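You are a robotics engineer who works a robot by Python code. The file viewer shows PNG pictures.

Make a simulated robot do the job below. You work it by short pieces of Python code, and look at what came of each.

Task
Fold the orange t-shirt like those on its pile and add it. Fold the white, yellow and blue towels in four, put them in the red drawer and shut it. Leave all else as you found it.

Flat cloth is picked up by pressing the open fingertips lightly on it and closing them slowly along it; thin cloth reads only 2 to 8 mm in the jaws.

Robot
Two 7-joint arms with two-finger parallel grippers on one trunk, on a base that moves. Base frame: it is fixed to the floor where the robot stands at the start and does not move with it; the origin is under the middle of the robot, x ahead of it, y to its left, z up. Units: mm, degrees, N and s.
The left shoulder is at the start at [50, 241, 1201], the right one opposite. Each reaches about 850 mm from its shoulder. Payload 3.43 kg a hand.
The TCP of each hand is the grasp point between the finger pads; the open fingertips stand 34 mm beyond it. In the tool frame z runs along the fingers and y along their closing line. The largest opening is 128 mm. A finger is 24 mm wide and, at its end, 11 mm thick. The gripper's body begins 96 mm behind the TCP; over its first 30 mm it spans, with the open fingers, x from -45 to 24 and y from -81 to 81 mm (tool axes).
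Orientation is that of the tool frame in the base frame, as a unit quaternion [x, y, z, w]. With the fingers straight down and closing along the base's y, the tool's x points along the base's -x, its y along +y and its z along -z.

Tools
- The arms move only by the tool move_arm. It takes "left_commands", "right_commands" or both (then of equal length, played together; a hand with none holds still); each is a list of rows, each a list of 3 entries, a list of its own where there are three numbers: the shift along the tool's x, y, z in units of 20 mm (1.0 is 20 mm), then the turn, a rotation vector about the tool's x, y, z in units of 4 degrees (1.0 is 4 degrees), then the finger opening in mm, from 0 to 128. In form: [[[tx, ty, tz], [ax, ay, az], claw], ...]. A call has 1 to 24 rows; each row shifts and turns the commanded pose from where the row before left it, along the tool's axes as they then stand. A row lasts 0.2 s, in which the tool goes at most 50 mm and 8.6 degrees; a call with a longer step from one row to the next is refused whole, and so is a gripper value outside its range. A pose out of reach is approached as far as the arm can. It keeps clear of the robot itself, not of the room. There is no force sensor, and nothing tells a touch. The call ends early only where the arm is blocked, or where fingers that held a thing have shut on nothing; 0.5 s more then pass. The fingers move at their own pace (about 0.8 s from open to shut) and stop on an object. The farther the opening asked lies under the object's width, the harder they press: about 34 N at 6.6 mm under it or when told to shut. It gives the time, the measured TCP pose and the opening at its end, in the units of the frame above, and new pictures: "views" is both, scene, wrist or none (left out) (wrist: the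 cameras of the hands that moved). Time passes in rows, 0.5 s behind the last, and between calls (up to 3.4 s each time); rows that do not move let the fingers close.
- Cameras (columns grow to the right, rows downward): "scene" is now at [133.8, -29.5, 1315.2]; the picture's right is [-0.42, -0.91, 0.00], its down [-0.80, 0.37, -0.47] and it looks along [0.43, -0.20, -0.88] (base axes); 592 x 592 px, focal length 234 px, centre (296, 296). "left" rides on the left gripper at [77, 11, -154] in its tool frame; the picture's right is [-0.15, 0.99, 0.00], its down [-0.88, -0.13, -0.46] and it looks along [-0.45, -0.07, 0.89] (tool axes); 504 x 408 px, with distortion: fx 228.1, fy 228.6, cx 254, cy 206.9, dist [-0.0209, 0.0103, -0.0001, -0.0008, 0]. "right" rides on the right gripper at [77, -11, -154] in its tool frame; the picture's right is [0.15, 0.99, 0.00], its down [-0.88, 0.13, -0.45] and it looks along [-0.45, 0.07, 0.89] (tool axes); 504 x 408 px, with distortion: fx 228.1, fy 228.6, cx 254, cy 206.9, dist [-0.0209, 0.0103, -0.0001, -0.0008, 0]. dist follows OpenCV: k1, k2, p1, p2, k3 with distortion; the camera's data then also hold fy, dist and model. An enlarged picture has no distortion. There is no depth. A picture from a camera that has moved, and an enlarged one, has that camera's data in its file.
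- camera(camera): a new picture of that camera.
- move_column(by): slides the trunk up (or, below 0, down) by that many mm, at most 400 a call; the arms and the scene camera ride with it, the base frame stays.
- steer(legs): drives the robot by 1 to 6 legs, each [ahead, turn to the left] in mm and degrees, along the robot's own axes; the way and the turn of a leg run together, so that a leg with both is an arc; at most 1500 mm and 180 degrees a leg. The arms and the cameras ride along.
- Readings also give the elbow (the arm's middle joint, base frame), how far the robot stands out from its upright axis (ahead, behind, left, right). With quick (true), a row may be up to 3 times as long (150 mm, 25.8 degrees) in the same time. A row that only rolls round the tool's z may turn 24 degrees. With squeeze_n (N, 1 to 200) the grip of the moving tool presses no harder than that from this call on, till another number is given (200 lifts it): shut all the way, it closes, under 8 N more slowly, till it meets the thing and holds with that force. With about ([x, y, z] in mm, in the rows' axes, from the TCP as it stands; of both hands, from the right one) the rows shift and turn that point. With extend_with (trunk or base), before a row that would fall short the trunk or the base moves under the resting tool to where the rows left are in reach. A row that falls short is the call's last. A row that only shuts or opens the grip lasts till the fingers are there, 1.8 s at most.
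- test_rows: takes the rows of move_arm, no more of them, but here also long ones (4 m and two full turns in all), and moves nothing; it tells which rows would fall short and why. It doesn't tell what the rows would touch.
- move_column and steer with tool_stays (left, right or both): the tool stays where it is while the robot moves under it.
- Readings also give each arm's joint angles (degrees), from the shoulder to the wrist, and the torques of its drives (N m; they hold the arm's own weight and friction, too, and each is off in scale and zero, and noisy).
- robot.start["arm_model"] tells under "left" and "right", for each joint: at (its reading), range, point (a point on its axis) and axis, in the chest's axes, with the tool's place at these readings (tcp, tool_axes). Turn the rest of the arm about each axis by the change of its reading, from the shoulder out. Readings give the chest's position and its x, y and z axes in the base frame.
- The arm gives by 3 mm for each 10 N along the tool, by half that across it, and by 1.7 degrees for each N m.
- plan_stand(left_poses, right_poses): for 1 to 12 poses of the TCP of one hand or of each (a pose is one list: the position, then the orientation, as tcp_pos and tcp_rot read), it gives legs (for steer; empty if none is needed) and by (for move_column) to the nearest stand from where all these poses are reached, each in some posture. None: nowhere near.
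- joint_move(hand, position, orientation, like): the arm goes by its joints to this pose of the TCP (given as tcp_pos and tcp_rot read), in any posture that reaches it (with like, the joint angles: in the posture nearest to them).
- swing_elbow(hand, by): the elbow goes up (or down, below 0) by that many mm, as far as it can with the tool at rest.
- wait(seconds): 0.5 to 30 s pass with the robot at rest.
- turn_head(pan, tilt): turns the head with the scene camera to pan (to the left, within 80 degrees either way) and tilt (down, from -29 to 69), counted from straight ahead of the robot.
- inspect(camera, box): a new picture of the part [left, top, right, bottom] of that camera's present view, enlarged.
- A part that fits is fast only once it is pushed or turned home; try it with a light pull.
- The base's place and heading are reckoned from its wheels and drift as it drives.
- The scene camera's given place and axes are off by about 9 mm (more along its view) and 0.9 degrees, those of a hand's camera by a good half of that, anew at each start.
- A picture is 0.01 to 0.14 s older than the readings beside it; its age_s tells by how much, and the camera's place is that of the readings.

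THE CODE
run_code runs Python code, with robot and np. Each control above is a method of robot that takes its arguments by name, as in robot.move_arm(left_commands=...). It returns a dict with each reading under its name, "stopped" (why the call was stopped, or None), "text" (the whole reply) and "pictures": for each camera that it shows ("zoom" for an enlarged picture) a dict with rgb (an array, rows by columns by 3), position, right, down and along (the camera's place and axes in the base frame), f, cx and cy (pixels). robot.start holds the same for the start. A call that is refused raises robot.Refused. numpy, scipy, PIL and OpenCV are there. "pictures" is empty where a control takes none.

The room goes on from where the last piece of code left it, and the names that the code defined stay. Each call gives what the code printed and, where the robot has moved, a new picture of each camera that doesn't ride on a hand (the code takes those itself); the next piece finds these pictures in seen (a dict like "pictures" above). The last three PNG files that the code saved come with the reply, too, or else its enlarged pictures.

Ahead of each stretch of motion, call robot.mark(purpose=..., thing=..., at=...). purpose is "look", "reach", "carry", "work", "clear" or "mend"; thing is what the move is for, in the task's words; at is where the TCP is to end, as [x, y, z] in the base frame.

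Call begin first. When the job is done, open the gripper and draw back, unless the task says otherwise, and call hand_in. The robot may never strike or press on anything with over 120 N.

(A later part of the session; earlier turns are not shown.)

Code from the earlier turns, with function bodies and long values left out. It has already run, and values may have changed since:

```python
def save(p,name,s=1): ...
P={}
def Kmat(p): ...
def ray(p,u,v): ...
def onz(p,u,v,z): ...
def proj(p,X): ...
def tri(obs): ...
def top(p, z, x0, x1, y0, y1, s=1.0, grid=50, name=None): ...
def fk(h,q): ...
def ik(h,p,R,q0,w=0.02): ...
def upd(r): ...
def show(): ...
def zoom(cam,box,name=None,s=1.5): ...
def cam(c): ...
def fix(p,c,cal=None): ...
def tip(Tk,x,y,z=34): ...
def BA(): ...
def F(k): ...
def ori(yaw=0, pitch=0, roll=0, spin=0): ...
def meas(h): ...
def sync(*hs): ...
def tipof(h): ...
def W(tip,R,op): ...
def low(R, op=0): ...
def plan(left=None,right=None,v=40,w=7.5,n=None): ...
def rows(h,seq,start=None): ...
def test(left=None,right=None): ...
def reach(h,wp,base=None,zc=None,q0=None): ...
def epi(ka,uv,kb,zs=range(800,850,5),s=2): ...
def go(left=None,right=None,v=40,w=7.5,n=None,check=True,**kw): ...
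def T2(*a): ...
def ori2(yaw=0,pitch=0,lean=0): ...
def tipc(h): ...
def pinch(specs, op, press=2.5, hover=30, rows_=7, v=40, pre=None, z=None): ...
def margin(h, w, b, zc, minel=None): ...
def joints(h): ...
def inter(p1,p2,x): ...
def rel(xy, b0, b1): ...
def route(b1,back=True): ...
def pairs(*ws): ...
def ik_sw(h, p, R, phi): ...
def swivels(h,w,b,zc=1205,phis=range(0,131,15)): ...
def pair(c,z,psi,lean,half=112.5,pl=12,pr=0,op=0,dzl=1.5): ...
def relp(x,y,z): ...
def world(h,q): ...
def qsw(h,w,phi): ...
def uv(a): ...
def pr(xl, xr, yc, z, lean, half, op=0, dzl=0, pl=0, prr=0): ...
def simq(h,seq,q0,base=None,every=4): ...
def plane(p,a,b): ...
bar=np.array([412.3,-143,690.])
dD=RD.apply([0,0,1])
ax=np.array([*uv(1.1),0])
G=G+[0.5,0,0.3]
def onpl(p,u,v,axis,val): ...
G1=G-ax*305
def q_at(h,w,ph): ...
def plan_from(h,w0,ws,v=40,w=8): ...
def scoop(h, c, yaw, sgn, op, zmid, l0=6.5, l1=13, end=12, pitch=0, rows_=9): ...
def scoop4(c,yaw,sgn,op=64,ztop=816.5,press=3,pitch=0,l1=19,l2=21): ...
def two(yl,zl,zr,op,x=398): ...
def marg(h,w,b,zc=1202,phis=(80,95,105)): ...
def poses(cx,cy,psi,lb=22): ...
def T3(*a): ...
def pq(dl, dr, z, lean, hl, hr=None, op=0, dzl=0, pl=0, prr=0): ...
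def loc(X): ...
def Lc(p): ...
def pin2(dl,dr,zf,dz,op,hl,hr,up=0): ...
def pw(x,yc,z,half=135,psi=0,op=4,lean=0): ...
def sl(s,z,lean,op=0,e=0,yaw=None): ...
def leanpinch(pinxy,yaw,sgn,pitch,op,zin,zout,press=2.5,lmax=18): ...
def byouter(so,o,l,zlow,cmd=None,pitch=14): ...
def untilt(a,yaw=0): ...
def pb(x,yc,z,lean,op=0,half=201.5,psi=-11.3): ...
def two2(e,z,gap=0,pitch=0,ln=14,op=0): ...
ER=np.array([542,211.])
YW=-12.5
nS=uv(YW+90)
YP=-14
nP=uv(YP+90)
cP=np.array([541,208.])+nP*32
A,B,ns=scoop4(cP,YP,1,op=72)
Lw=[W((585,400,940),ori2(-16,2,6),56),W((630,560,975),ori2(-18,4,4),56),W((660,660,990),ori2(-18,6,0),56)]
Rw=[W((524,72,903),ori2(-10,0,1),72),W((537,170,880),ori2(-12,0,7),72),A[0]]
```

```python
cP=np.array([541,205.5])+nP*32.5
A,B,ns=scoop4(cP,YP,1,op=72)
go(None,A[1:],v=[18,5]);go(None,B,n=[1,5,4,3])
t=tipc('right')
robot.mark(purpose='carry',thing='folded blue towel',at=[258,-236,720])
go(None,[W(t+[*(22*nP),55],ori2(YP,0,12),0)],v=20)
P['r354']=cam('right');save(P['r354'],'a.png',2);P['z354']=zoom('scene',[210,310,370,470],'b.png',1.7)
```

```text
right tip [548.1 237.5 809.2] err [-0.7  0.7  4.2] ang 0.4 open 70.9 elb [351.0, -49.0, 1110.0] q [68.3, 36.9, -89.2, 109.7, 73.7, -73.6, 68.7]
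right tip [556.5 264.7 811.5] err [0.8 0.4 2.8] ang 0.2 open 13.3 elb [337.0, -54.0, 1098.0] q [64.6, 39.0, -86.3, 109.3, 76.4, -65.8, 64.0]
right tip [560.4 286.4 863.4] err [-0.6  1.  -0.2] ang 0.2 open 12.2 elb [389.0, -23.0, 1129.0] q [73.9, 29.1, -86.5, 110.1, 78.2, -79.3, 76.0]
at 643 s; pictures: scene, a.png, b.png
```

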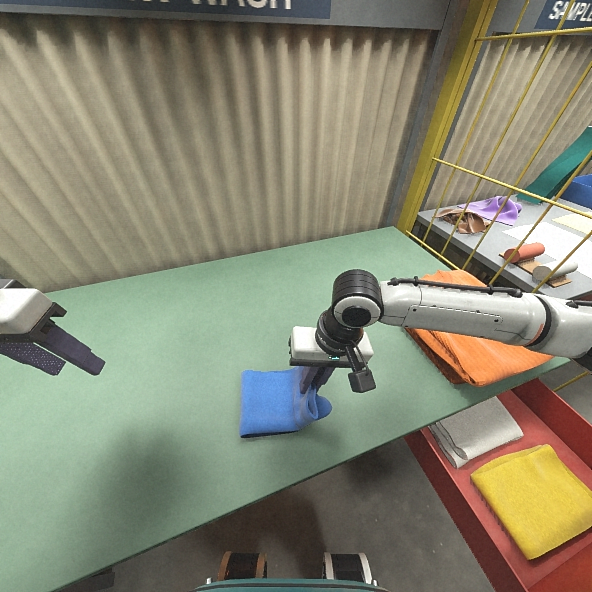

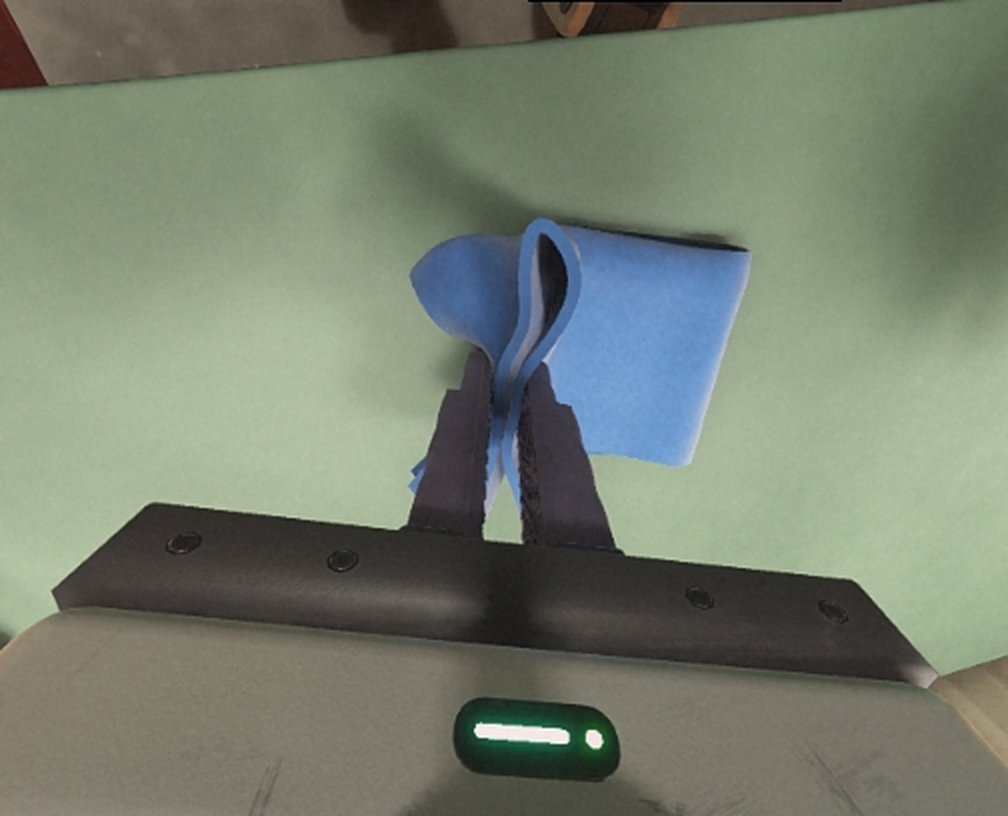

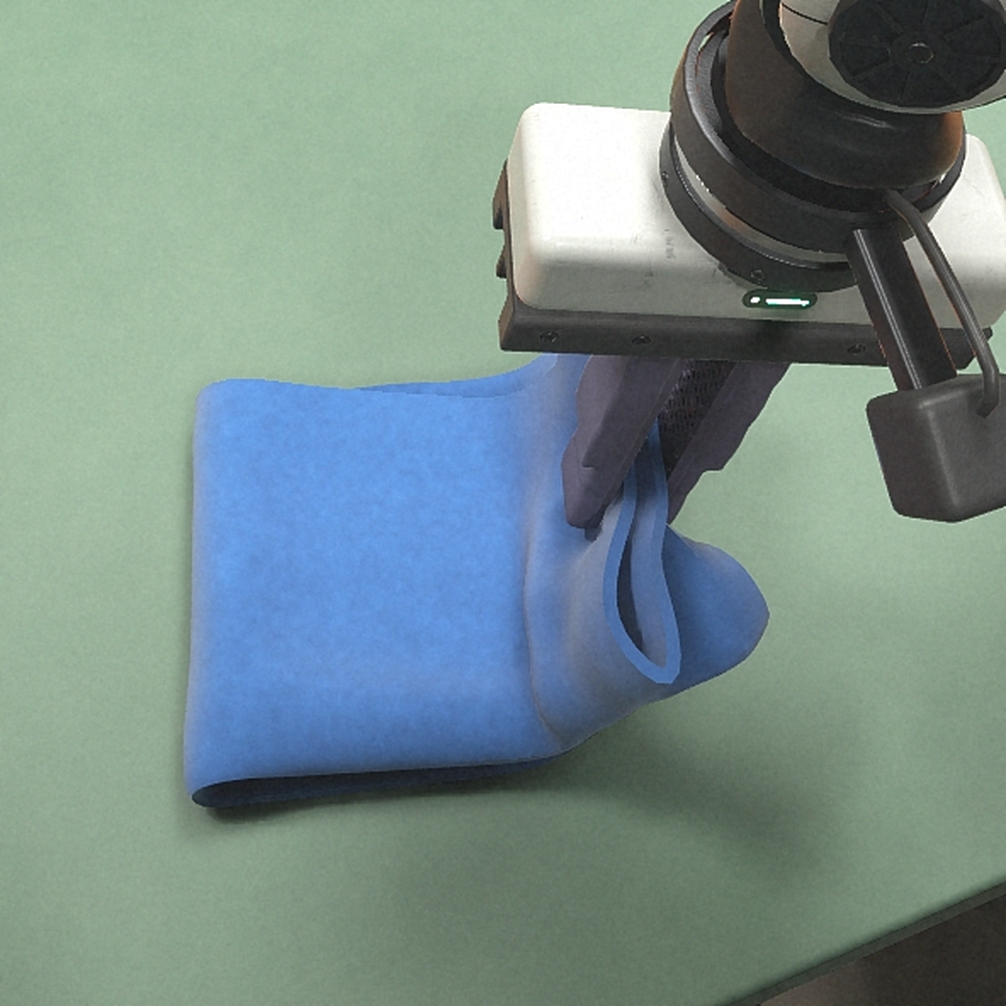

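```python
pathE=[W((568,316,940),ori2(YP,0,6),0),W((555,280,1008),ori2(YP,0,2),0),W((440,110,1010),ori2(-8,-5,0),0),W((315,-30,978),ori2(-3,-5,1),0),W((264,-68,925),ori2(1,-3,2),0),W((258,-72,885),ori2(1,0,3),0)]
go(None,pathE,v=[26,30,38,36,26,18],w=7)
P['r355']=cam('right');P['z355']=zoom('scene',[412,392,592,572],'a.png',1.7);save(P['r355'],'b.png',2)
```

```text
right tip [256.9 -70.5 885.6] err [-0.9  1.7  0.6] ang 0.4 open 11.9 elb [-32.0, -42.0, 1221.0] q [81.7, 117.4, -95.6, 131.2, 87.0, -78.2, -5.6]
at 649 s; pictures: scene, a.png, b.png
```

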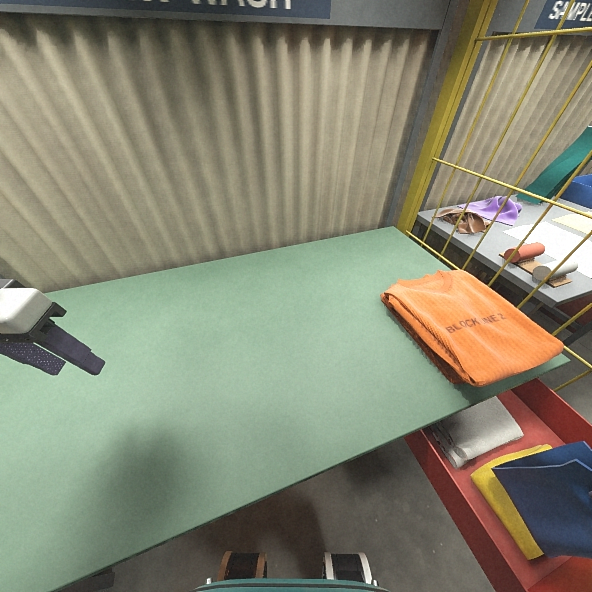

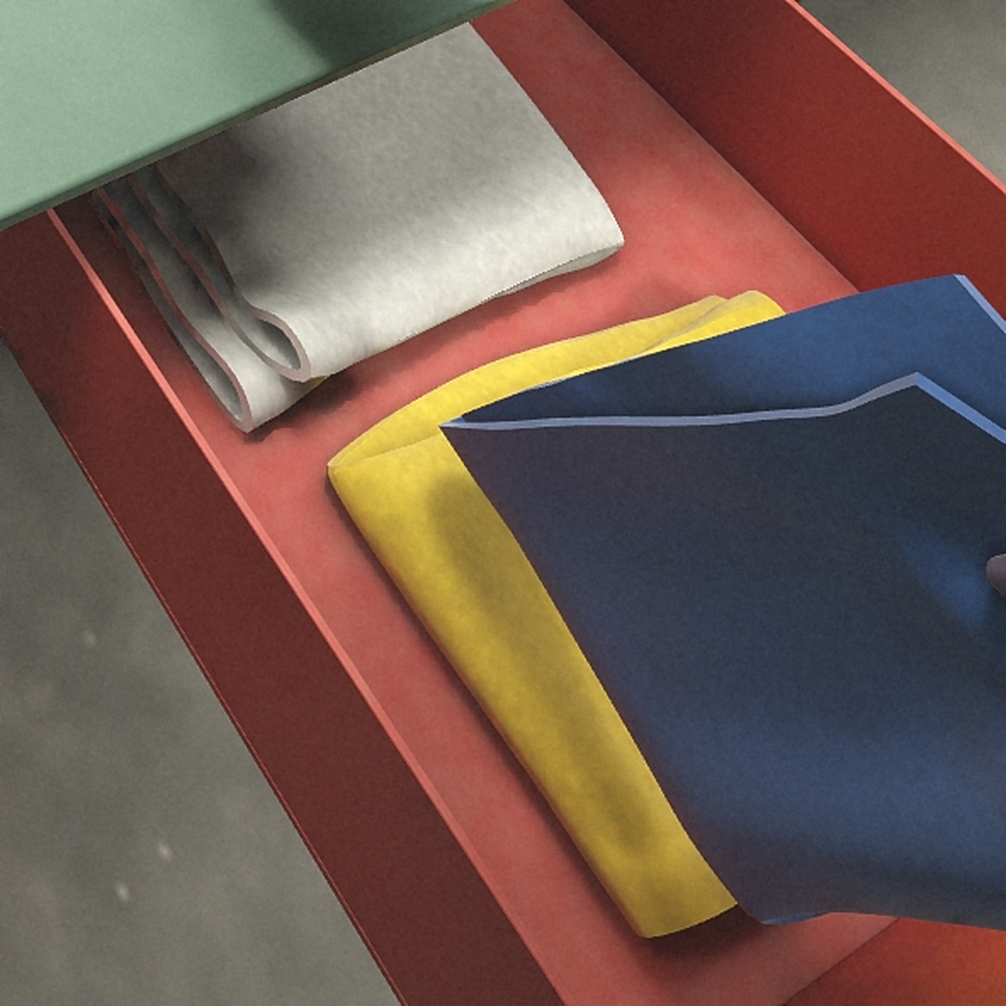

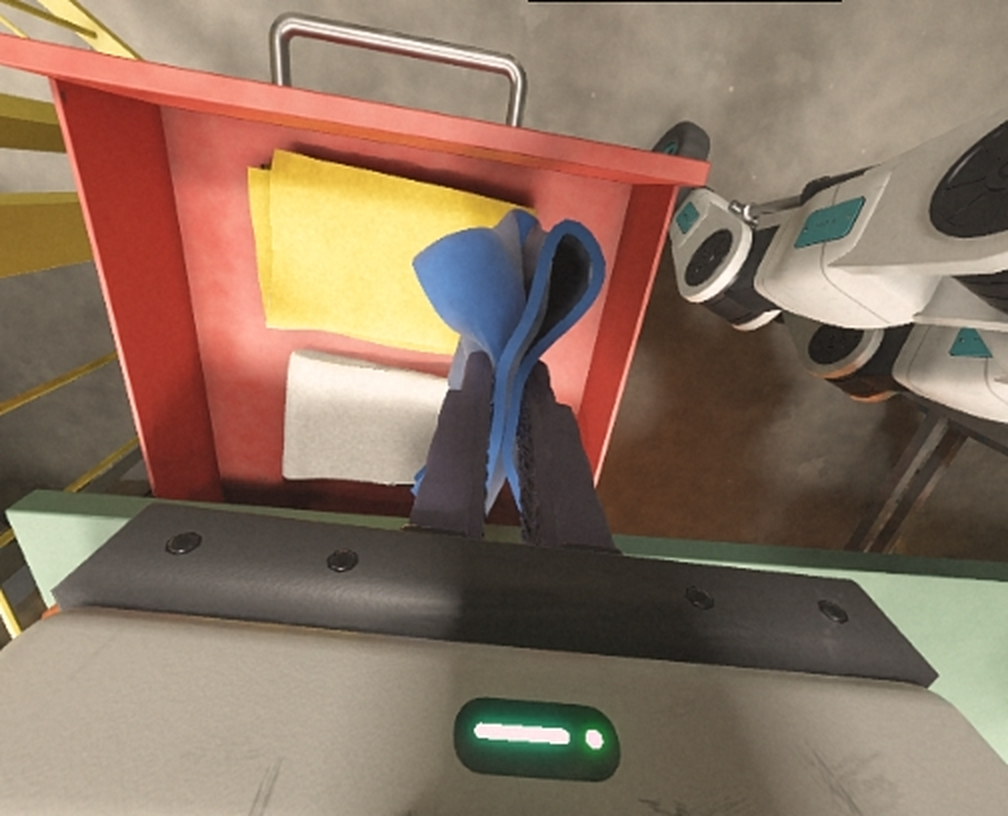

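```python
for z in(700,710,720,730): print(z,onz(F('z355'),442/1.7,426/1.7,z).round(),onz(F('z355'),765/1.7,922/1.7,z).round())
print(T3(('z355',765,922,1.7),('r355',518,209,2)))
print('yellow nose',onz(F('z355'),330/1.7,466/1.7,655).round(),onz(F('z355'),645/1.7,936/1.7,655).round())
print('handle',onz(F('r355'),281/2,25/2,690).round(),onz(F('r355'),515/2,68/2,690).round(),'front top',onz(F('r355'),708/2,163/2,766).round(),onz(F('r355'),100/2,54/2,766).round())
print(bar,G,G1,ax,dD)
```

```text
700 [328. -70. 700.] [194. -54. 700.]
710 [329. -63. 710.] [196. -48. 710.]
720 [330. -56. 720.] [199. -41. 720.]
730 [330. -49. 730.] [202. -34. 730.]
(array([193., -61., 691.]), [1.7, 1.7])
yellow nose [330. -44. 655.] [193. -41. 655.]
handle [ 111. -233.  690.] [107. -79. 690.] front top [147.  43. 766.] [ 153. -298.  766.]
[ 412.3 -143.   690. ] [ 421.6 -142.9  678.2] [ 116.7 -148.7  678.2] [1. 0. 0.] [ 0.6  0.  -0.8]
at 649 s; pictures: none, as the robot has not moved
```

```python
pathF=[W((258,-76,848),ori2(1,0,5),0),W((258,-113,816),ori2(1,0,9),0),W((258,-166,768),ori2(1,0,13),0),W((258,-208,723),ori2(1,0,12),0),W((258,-231,689),ori2(1,0,7),0)]
go(None,pathF,v=[19,22,24,22,14],w=6)
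P['r356']=cam('right');P['z356']=zoom('scene',[432,410,592,570],'a.png',1.7);save(P['r356'],'b.png',2)
```

```text
right tip [ 256.1 -230.   690.2] err [-1.8  1.   1.3] ang 0.2 open 11.9 elb [116.0, -115.0, 1179.0] q [68.3, 84.7, -119.9, 70.8, 116.8, -46.4, -46.7]
at 654 s; pictures: scene, a.png, b.png
```

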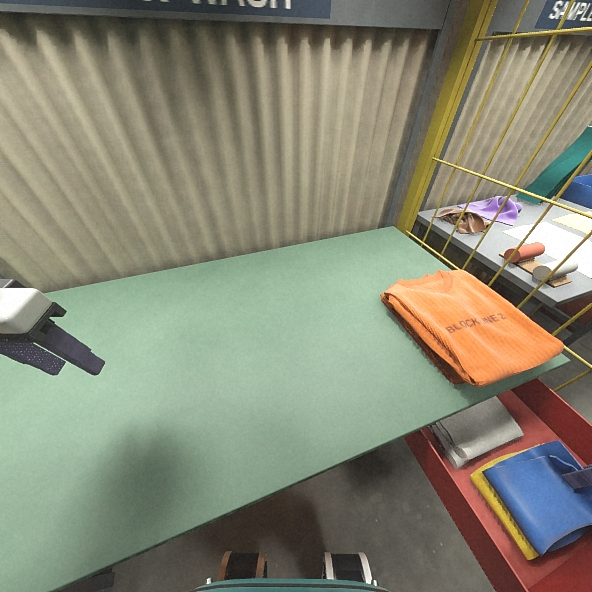

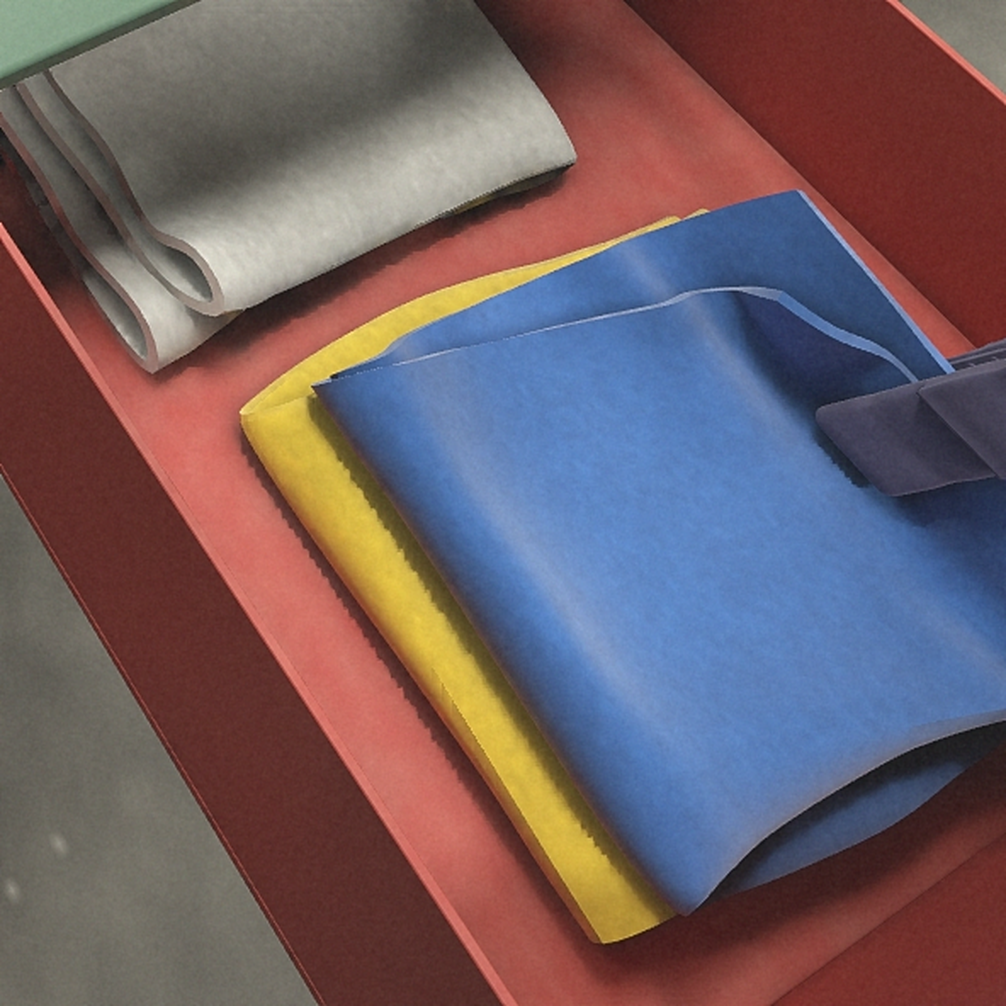

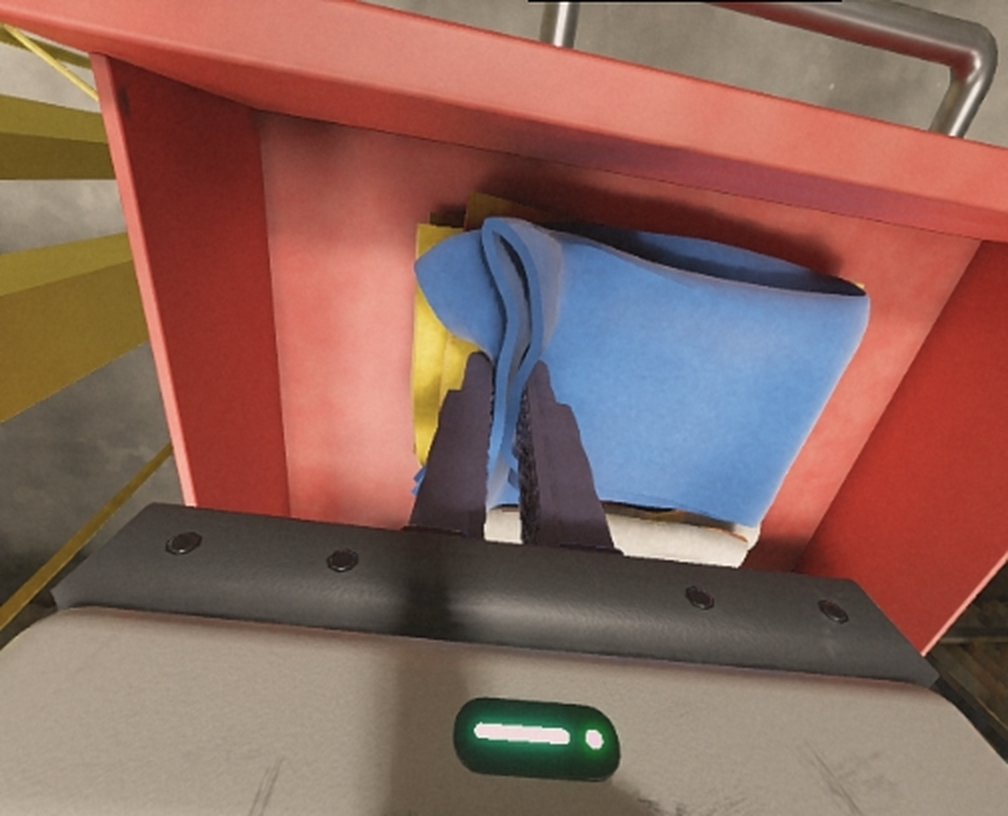

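```python
go(None,[W((258,-243,689),ori2(1,0,6),0)],v=7)
robot.mark(purpose='clear',thing='folded blue towel',at=[262,-250,815])
go(None,[W((258,-266,690),ori2(1,0,4),66),W((259,-266,725),ori2(1,0,4),68),W((262,-245,785),ori2(1,0,4),60)],v=[12,18,30],n=[4,1,1],w=6)
P['r357']=cam('right');P['z357']=zoom('scene',[432,410,592,570],'a.png',1.7);save(P['r357'],'b.png',2)
zoom('right',[190,70,310,220],'c.png',2);
```

```text
right tip [ 256.6 -242.1  690.7] err [-1.3  1.1  1.7] ang 0.3 open 11.9 elb [119.0, -116.0, 1177.0] q [67.9, 84.0, -119.5, 68.8, 117.1, -46.3, -47.6]
right tip [ 260.3 -244.6  786.2] err [-1.5  0.6  1.2] ang 0.4 open 60.5 elb [58.0, -99.0, 1204.0] q [76.2, 97.3, -106.8, 83.2, 99.3, -62.4, -36.8]
at 657 s; pictures: scene, a.png, b.png, c.png
```

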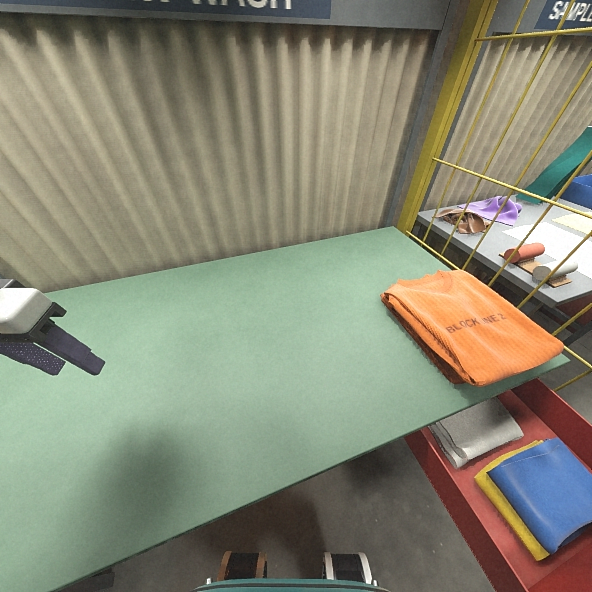

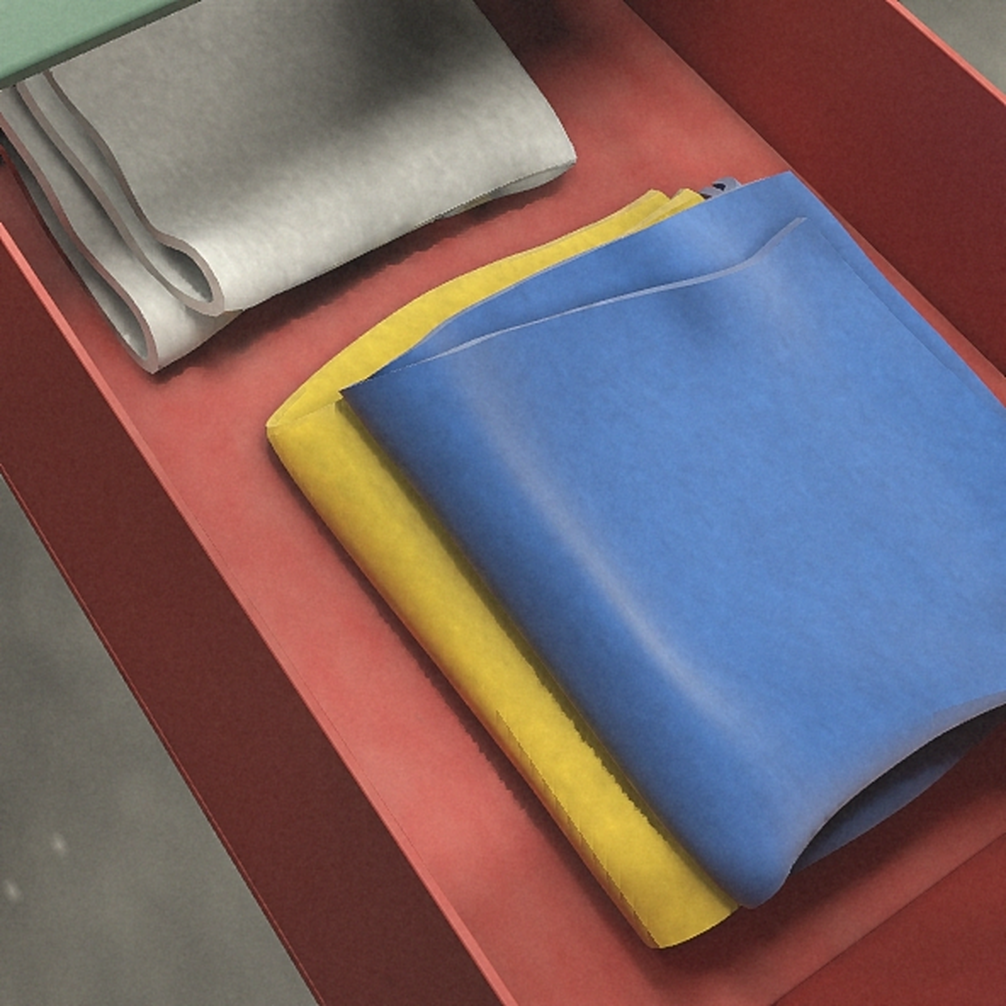

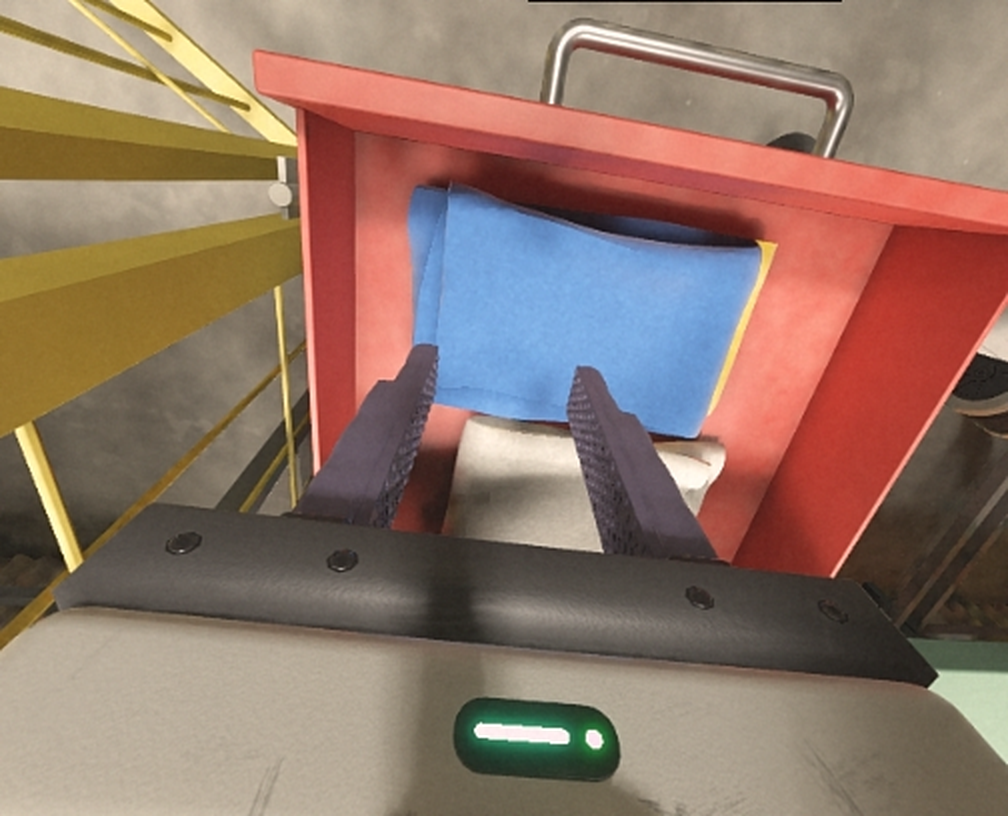

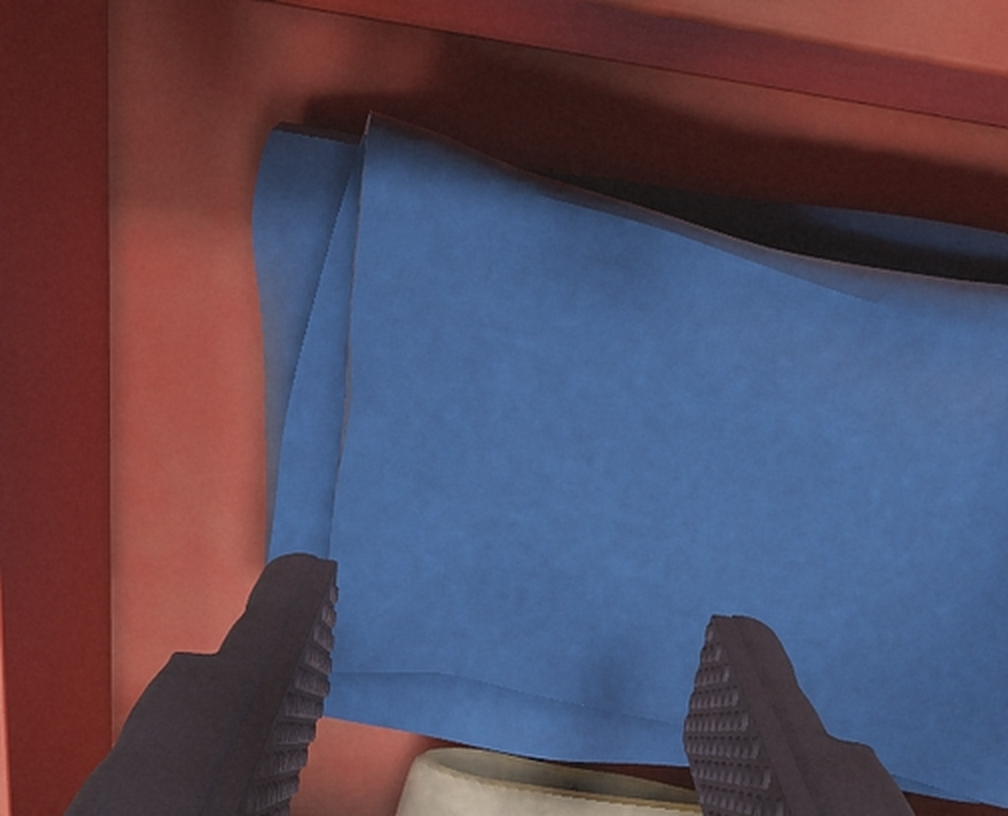

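```python
import linecache
P['s360']=cam('scene');P['r360']=cam('right')
save(P['s360'],'a.png',1.6);save(P['r360'],'b.png',2)
uv_=proj(F('s360'),[[109,-155,690],[260,-170,700],[430,-150,700]]);print(uv_)
c=uv_[1]
P['z360']=zoom('scene',[max(0,c[0]-90),c[1]-90,min(592,c[0]+90),c[1]+90],'c.png',1.6)
show()
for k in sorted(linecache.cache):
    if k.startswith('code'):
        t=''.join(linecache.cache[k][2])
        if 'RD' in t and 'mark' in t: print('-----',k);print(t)
```

```text
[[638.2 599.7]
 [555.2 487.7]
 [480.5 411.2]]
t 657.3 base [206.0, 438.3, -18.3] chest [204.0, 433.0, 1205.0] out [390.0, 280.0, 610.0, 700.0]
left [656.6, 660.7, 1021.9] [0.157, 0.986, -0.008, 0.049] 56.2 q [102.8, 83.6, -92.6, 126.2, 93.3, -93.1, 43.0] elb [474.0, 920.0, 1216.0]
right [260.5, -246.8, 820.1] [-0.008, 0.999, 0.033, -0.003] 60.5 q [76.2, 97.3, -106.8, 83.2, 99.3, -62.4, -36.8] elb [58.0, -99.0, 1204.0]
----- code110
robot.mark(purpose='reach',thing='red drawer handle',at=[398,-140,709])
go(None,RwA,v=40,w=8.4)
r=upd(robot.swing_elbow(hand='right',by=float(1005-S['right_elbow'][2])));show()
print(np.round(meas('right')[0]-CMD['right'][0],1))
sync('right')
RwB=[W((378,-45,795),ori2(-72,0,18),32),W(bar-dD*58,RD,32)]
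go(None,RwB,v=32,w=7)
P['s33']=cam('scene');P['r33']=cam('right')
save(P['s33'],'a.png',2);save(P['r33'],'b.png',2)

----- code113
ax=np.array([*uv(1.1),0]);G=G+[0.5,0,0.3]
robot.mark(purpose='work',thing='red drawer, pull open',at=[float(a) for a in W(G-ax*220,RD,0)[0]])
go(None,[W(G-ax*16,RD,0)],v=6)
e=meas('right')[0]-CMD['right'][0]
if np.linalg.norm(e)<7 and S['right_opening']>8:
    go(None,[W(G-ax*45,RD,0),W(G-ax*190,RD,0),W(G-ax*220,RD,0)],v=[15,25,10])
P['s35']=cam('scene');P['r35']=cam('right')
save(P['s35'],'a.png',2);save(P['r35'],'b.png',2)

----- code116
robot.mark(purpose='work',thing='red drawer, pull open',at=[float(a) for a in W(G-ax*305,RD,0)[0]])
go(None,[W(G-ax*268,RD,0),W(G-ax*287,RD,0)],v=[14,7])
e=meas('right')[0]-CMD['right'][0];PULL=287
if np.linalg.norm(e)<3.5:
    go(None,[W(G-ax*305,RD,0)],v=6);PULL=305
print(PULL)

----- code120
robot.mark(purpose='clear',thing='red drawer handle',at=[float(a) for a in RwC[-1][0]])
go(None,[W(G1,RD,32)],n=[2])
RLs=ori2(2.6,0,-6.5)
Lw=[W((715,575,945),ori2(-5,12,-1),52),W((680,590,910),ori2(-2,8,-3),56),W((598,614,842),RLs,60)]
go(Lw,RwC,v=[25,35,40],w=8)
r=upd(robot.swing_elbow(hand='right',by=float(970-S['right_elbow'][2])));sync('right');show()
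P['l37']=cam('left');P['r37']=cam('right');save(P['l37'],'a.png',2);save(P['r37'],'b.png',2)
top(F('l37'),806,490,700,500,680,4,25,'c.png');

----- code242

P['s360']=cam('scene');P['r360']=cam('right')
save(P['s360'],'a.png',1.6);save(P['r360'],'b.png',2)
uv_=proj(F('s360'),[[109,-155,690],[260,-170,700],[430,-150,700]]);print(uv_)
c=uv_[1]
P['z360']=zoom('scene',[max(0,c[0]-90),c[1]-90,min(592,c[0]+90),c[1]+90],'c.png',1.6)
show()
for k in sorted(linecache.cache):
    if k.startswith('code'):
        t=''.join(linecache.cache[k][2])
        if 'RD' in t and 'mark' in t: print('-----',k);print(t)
at 657 s; pictures: a.png, b.png, c.png
```

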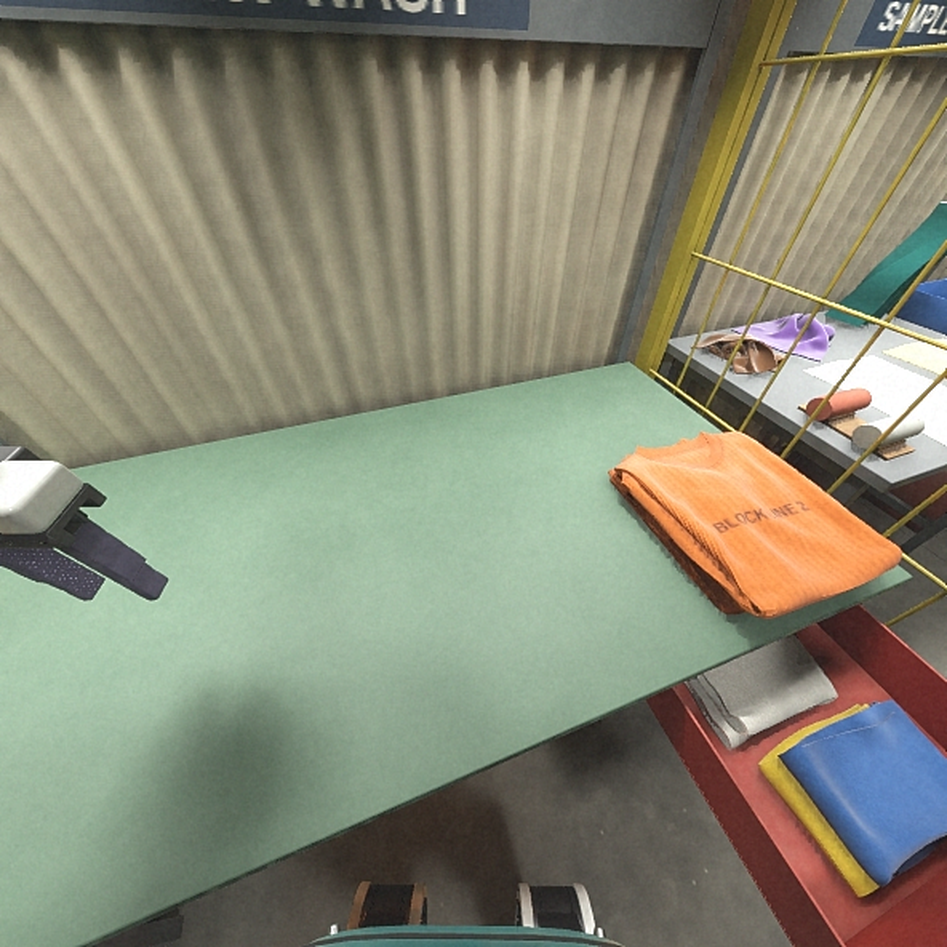

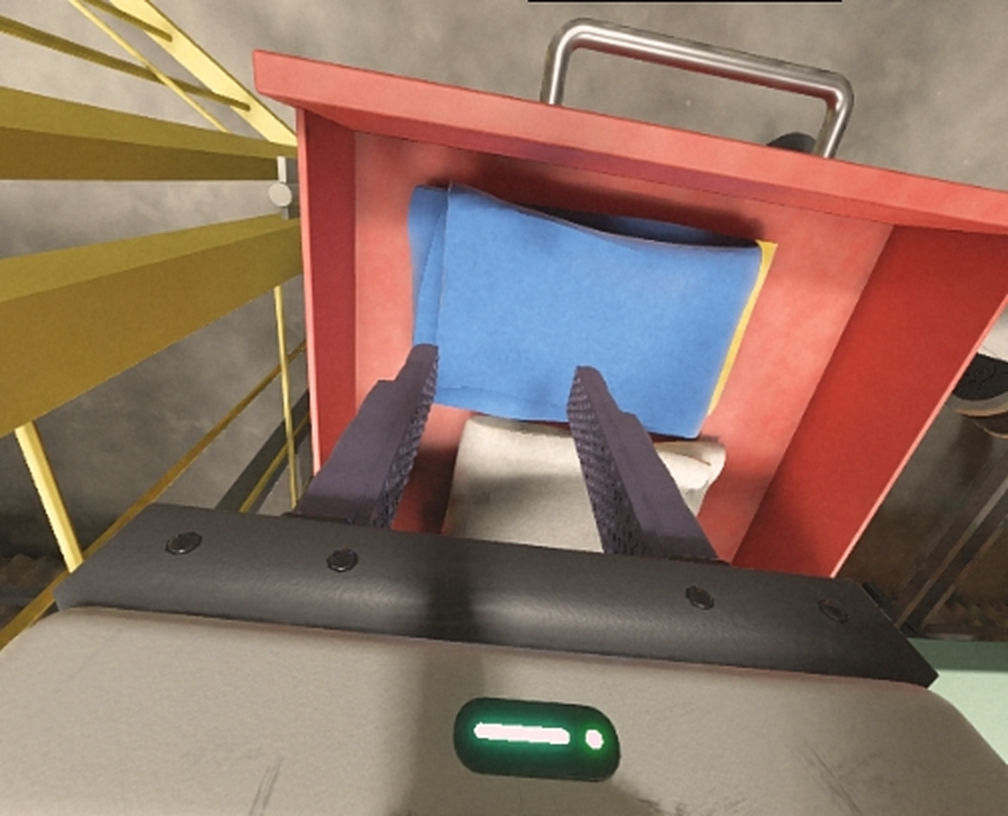

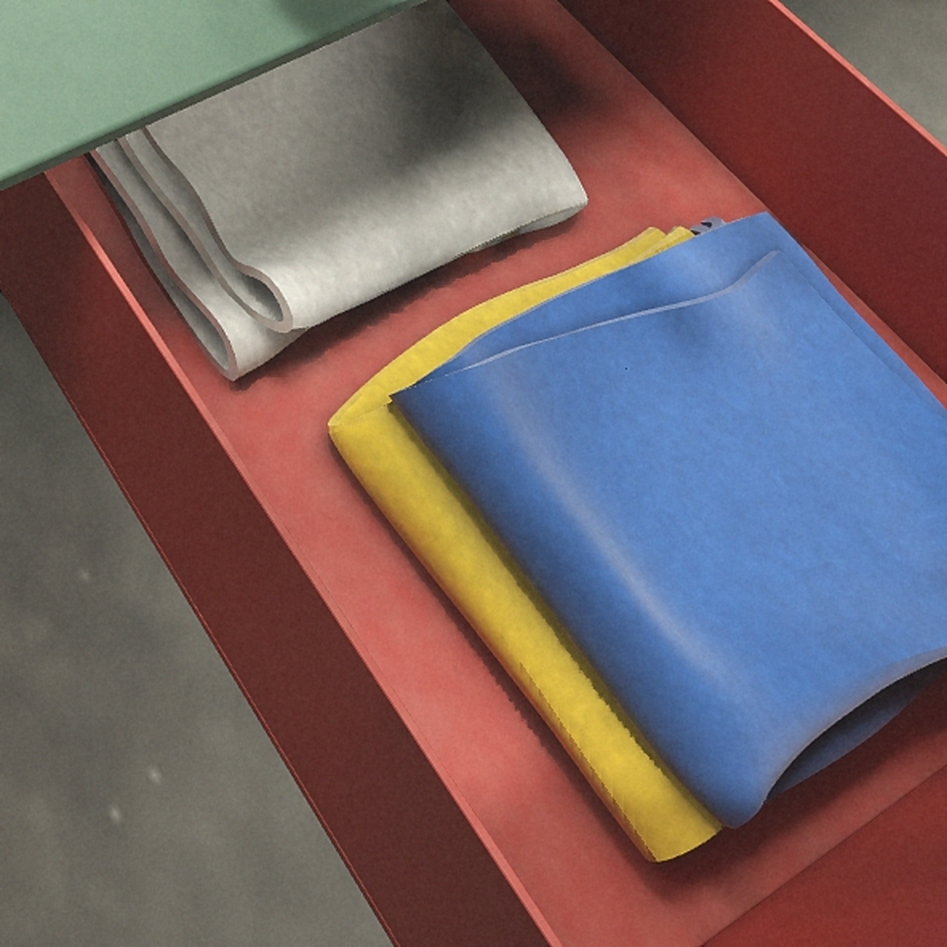

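```python
P['r361']=zoom('right',[190,70,400,240],'a.png',2)
P['r362']=zoom('right',[250,0,450,100],'b.png',2)
P['z361']=zoom('scene',[530,480,592,570],'c.png',1.6)
for k in('r361','r362','z361'): print(k,P[k]['rgb'].shape)
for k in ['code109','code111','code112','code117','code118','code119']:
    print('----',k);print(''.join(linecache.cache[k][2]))
```

```text
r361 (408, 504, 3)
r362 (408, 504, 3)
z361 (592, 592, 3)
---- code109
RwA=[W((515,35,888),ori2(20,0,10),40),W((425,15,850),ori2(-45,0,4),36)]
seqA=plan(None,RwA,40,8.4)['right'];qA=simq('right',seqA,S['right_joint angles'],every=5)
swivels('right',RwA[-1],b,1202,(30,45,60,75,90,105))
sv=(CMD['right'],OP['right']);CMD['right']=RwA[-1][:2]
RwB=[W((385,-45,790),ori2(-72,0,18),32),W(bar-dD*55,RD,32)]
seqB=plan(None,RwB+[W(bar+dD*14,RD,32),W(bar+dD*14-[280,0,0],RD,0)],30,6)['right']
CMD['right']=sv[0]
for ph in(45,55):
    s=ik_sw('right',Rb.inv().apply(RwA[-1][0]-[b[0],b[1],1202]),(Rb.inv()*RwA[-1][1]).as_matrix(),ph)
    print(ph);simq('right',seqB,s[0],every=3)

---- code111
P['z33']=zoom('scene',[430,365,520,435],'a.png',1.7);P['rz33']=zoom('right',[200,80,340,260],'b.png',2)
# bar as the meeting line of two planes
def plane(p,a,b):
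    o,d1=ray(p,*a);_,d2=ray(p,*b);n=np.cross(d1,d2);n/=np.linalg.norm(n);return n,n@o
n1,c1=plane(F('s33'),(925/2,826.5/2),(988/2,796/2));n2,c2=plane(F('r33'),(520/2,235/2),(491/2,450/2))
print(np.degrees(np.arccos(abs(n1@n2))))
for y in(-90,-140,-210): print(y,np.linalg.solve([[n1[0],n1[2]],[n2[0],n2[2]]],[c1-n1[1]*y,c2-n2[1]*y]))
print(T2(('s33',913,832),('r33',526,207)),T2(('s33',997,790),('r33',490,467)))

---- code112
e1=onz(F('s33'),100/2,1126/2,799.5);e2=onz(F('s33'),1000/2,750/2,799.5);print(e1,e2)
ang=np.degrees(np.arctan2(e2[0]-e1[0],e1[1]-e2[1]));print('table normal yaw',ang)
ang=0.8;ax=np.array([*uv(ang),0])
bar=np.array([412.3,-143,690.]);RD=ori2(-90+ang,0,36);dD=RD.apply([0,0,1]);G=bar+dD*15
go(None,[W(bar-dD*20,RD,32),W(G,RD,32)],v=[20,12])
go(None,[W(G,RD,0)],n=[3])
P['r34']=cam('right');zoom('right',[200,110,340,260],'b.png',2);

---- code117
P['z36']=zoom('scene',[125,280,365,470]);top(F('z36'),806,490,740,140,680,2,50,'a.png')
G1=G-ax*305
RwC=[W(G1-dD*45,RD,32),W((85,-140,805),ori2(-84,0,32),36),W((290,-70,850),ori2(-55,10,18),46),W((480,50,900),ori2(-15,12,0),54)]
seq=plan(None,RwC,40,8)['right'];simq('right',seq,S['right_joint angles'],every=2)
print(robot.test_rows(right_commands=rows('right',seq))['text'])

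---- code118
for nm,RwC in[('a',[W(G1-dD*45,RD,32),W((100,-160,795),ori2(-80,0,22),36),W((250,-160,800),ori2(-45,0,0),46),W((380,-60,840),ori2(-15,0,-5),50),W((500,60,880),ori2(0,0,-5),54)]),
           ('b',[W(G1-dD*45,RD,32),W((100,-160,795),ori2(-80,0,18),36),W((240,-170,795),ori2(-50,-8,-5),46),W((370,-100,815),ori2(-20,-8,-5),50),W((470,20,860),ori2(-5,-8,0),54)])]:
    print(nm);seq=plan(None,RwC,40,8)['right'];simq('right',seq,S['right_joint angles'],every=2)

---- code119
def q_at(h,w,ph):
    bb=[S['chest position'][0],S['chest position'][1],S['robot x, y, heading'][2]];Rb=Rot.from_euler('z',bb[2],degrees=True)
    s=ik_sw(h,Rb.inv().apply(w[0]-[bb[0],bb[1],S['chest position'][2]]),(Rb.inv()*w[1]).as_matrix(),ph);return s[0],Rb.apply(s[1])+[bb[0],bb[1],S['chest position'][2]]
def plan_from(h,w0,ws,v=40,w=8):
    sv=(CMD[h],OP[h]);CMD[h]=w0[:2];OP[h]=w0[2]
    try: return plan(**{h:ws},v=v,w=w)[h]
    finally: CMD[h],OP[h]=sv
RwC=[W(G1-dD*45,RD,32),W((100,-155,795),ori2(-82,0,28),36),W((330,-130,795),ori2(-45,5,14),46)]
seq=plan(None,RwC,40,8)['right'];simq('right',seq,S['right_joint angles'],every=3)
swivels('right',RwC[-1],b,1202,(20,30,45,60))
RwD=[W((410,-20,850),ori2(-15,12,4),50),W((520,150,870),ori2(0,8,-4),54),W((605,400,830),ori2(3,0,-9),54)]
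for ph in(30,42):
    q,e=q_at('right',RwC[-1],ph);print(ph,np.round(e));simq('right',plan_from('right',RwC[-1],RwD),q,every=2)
at 657 s; pictures: a.png, b.png, c.png
```

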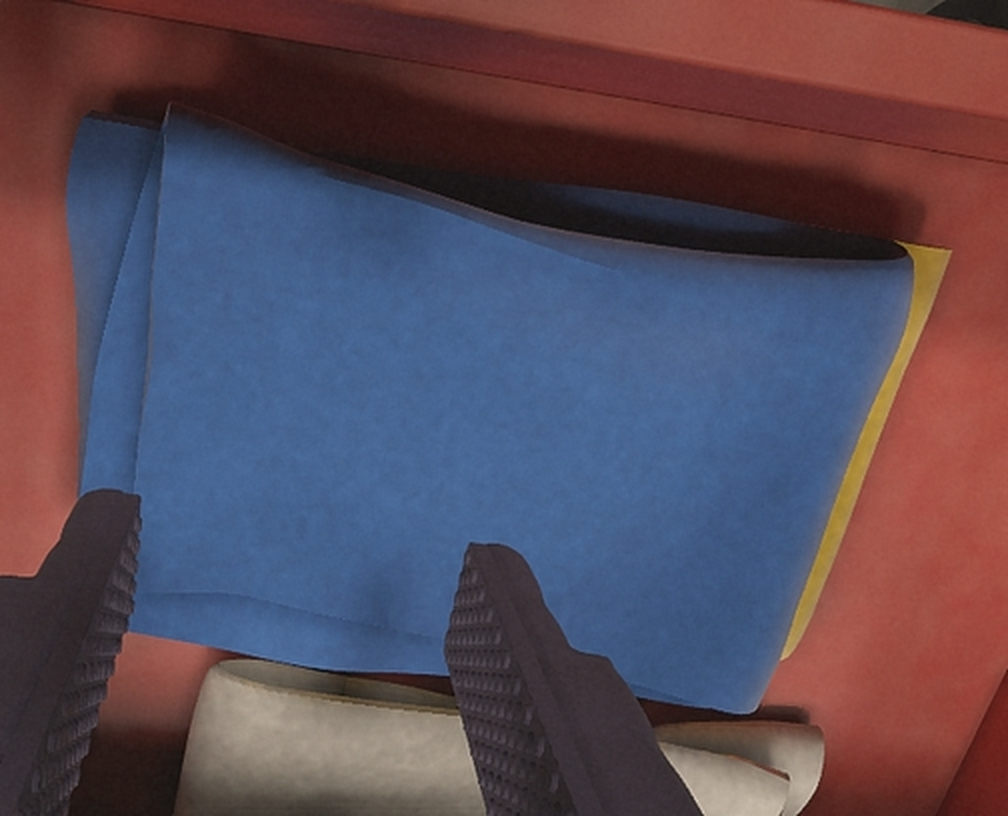

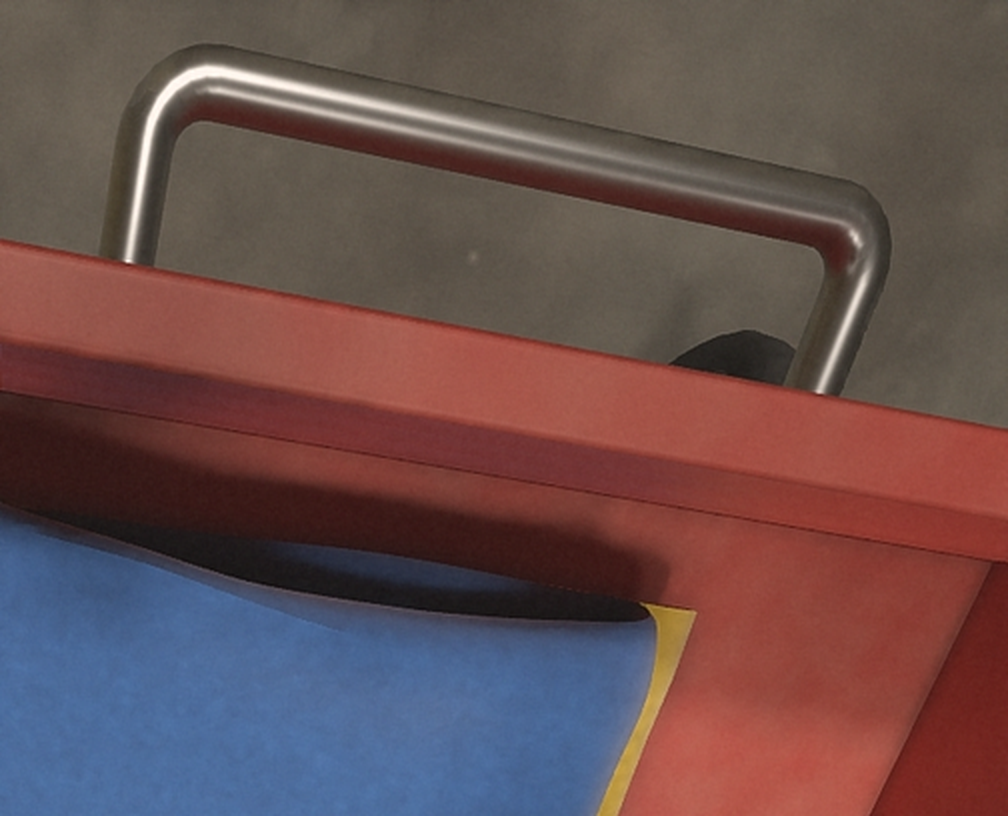

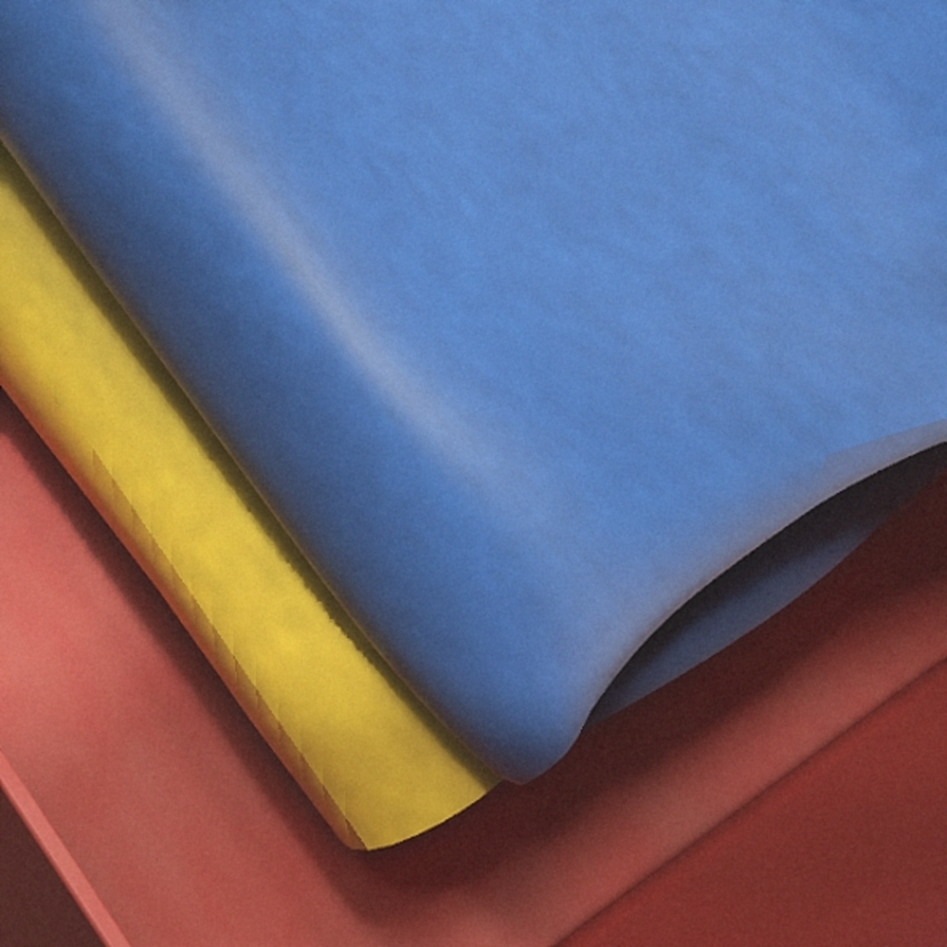

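```python
from scipy.interpolate import interp1d
cw=np.array([(905,250),(850,259),(750,257),(650,243),(550,225),(450,201),(350,170),(250,135)],float)
f=interp1d(cw[::-1,0],cw[::-1,1],'quadratic')
for u,v in [(600,700),(650,632),(750,540),(850,480),(940,442)]:
    best=min((T3(('z361',u,v,1.6),('r361',x,float(f(x)),2))[1][0],x) for x in range(250,906,5))
    print(u,v,best,T3(('z361',u,v,1.6),('r361',best[1],float(f(best[1])),2)))
print('corner top layer back right',T3(('z360',778,251,1.6),('r361',135,594,2)))
print('nose back',T3(('z360',392,397,1.6),('r361',752,711,2)))
print('yellow front',T3(('z361',365,850,1.6),('r361',951,251,2)))
for u,v in[(190,82),(857,212),(525,145)]: print('bar',np.round(onz(F('r362'),u/2,v/2,690),1))
for u,v in[(0,241),(1008,428),(0,340),(1008,520)]: print('panel top',np.round(onz(F('r362'),u/2,v/2,766),1))
print([k for k in P if k.startswith('r35') or k.startswith('r34')])
```

```text
600 700 (0.1, 855) (array([193., -99., 682.]), [0.1, 0.1])
650 632 (0.0, 790) (array([ 196., -117.,  682.]), [0.0, 0.0])
750 540 (0.1, 665) (array([ 198., -150.,  679.]), [0.1, 0.1])
850 480 (0.0, 575) (array([ 198., -176.,  681.]), [0.0, 0.0])
940 442 (0.1, 505) (array([ 197., -195.,  684.]), [0.1, 0.1])
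corner top layer back right (array([ 312., -277.,  687.]), [0.2, 0.2])
nose back (array([328., -72., 675.]), [4.5, 4.5])
yellow front (array([187., -56., 656.]), [0.7, 0.7])
bar [ 109.2 -226.9  690. ]
bar [104.8 -79.7 690. ]
bar [ 106.7 -155.9  690. ]
panel top [ 152.3 -262.4  766. ]
panel top [148.8 -88.  766. ]
panel top [ 165.  -260.4  766. ]
panel top [161.9 -79.6 766. ]
['r34', 'r35', 'r341', 'r343', 'r347', 'r348', 'r349', 'r350', 'r353', 'r354', 'r355', 'r356', 'r357']
at 657 s; pictures: none, as the robot has not moved
```

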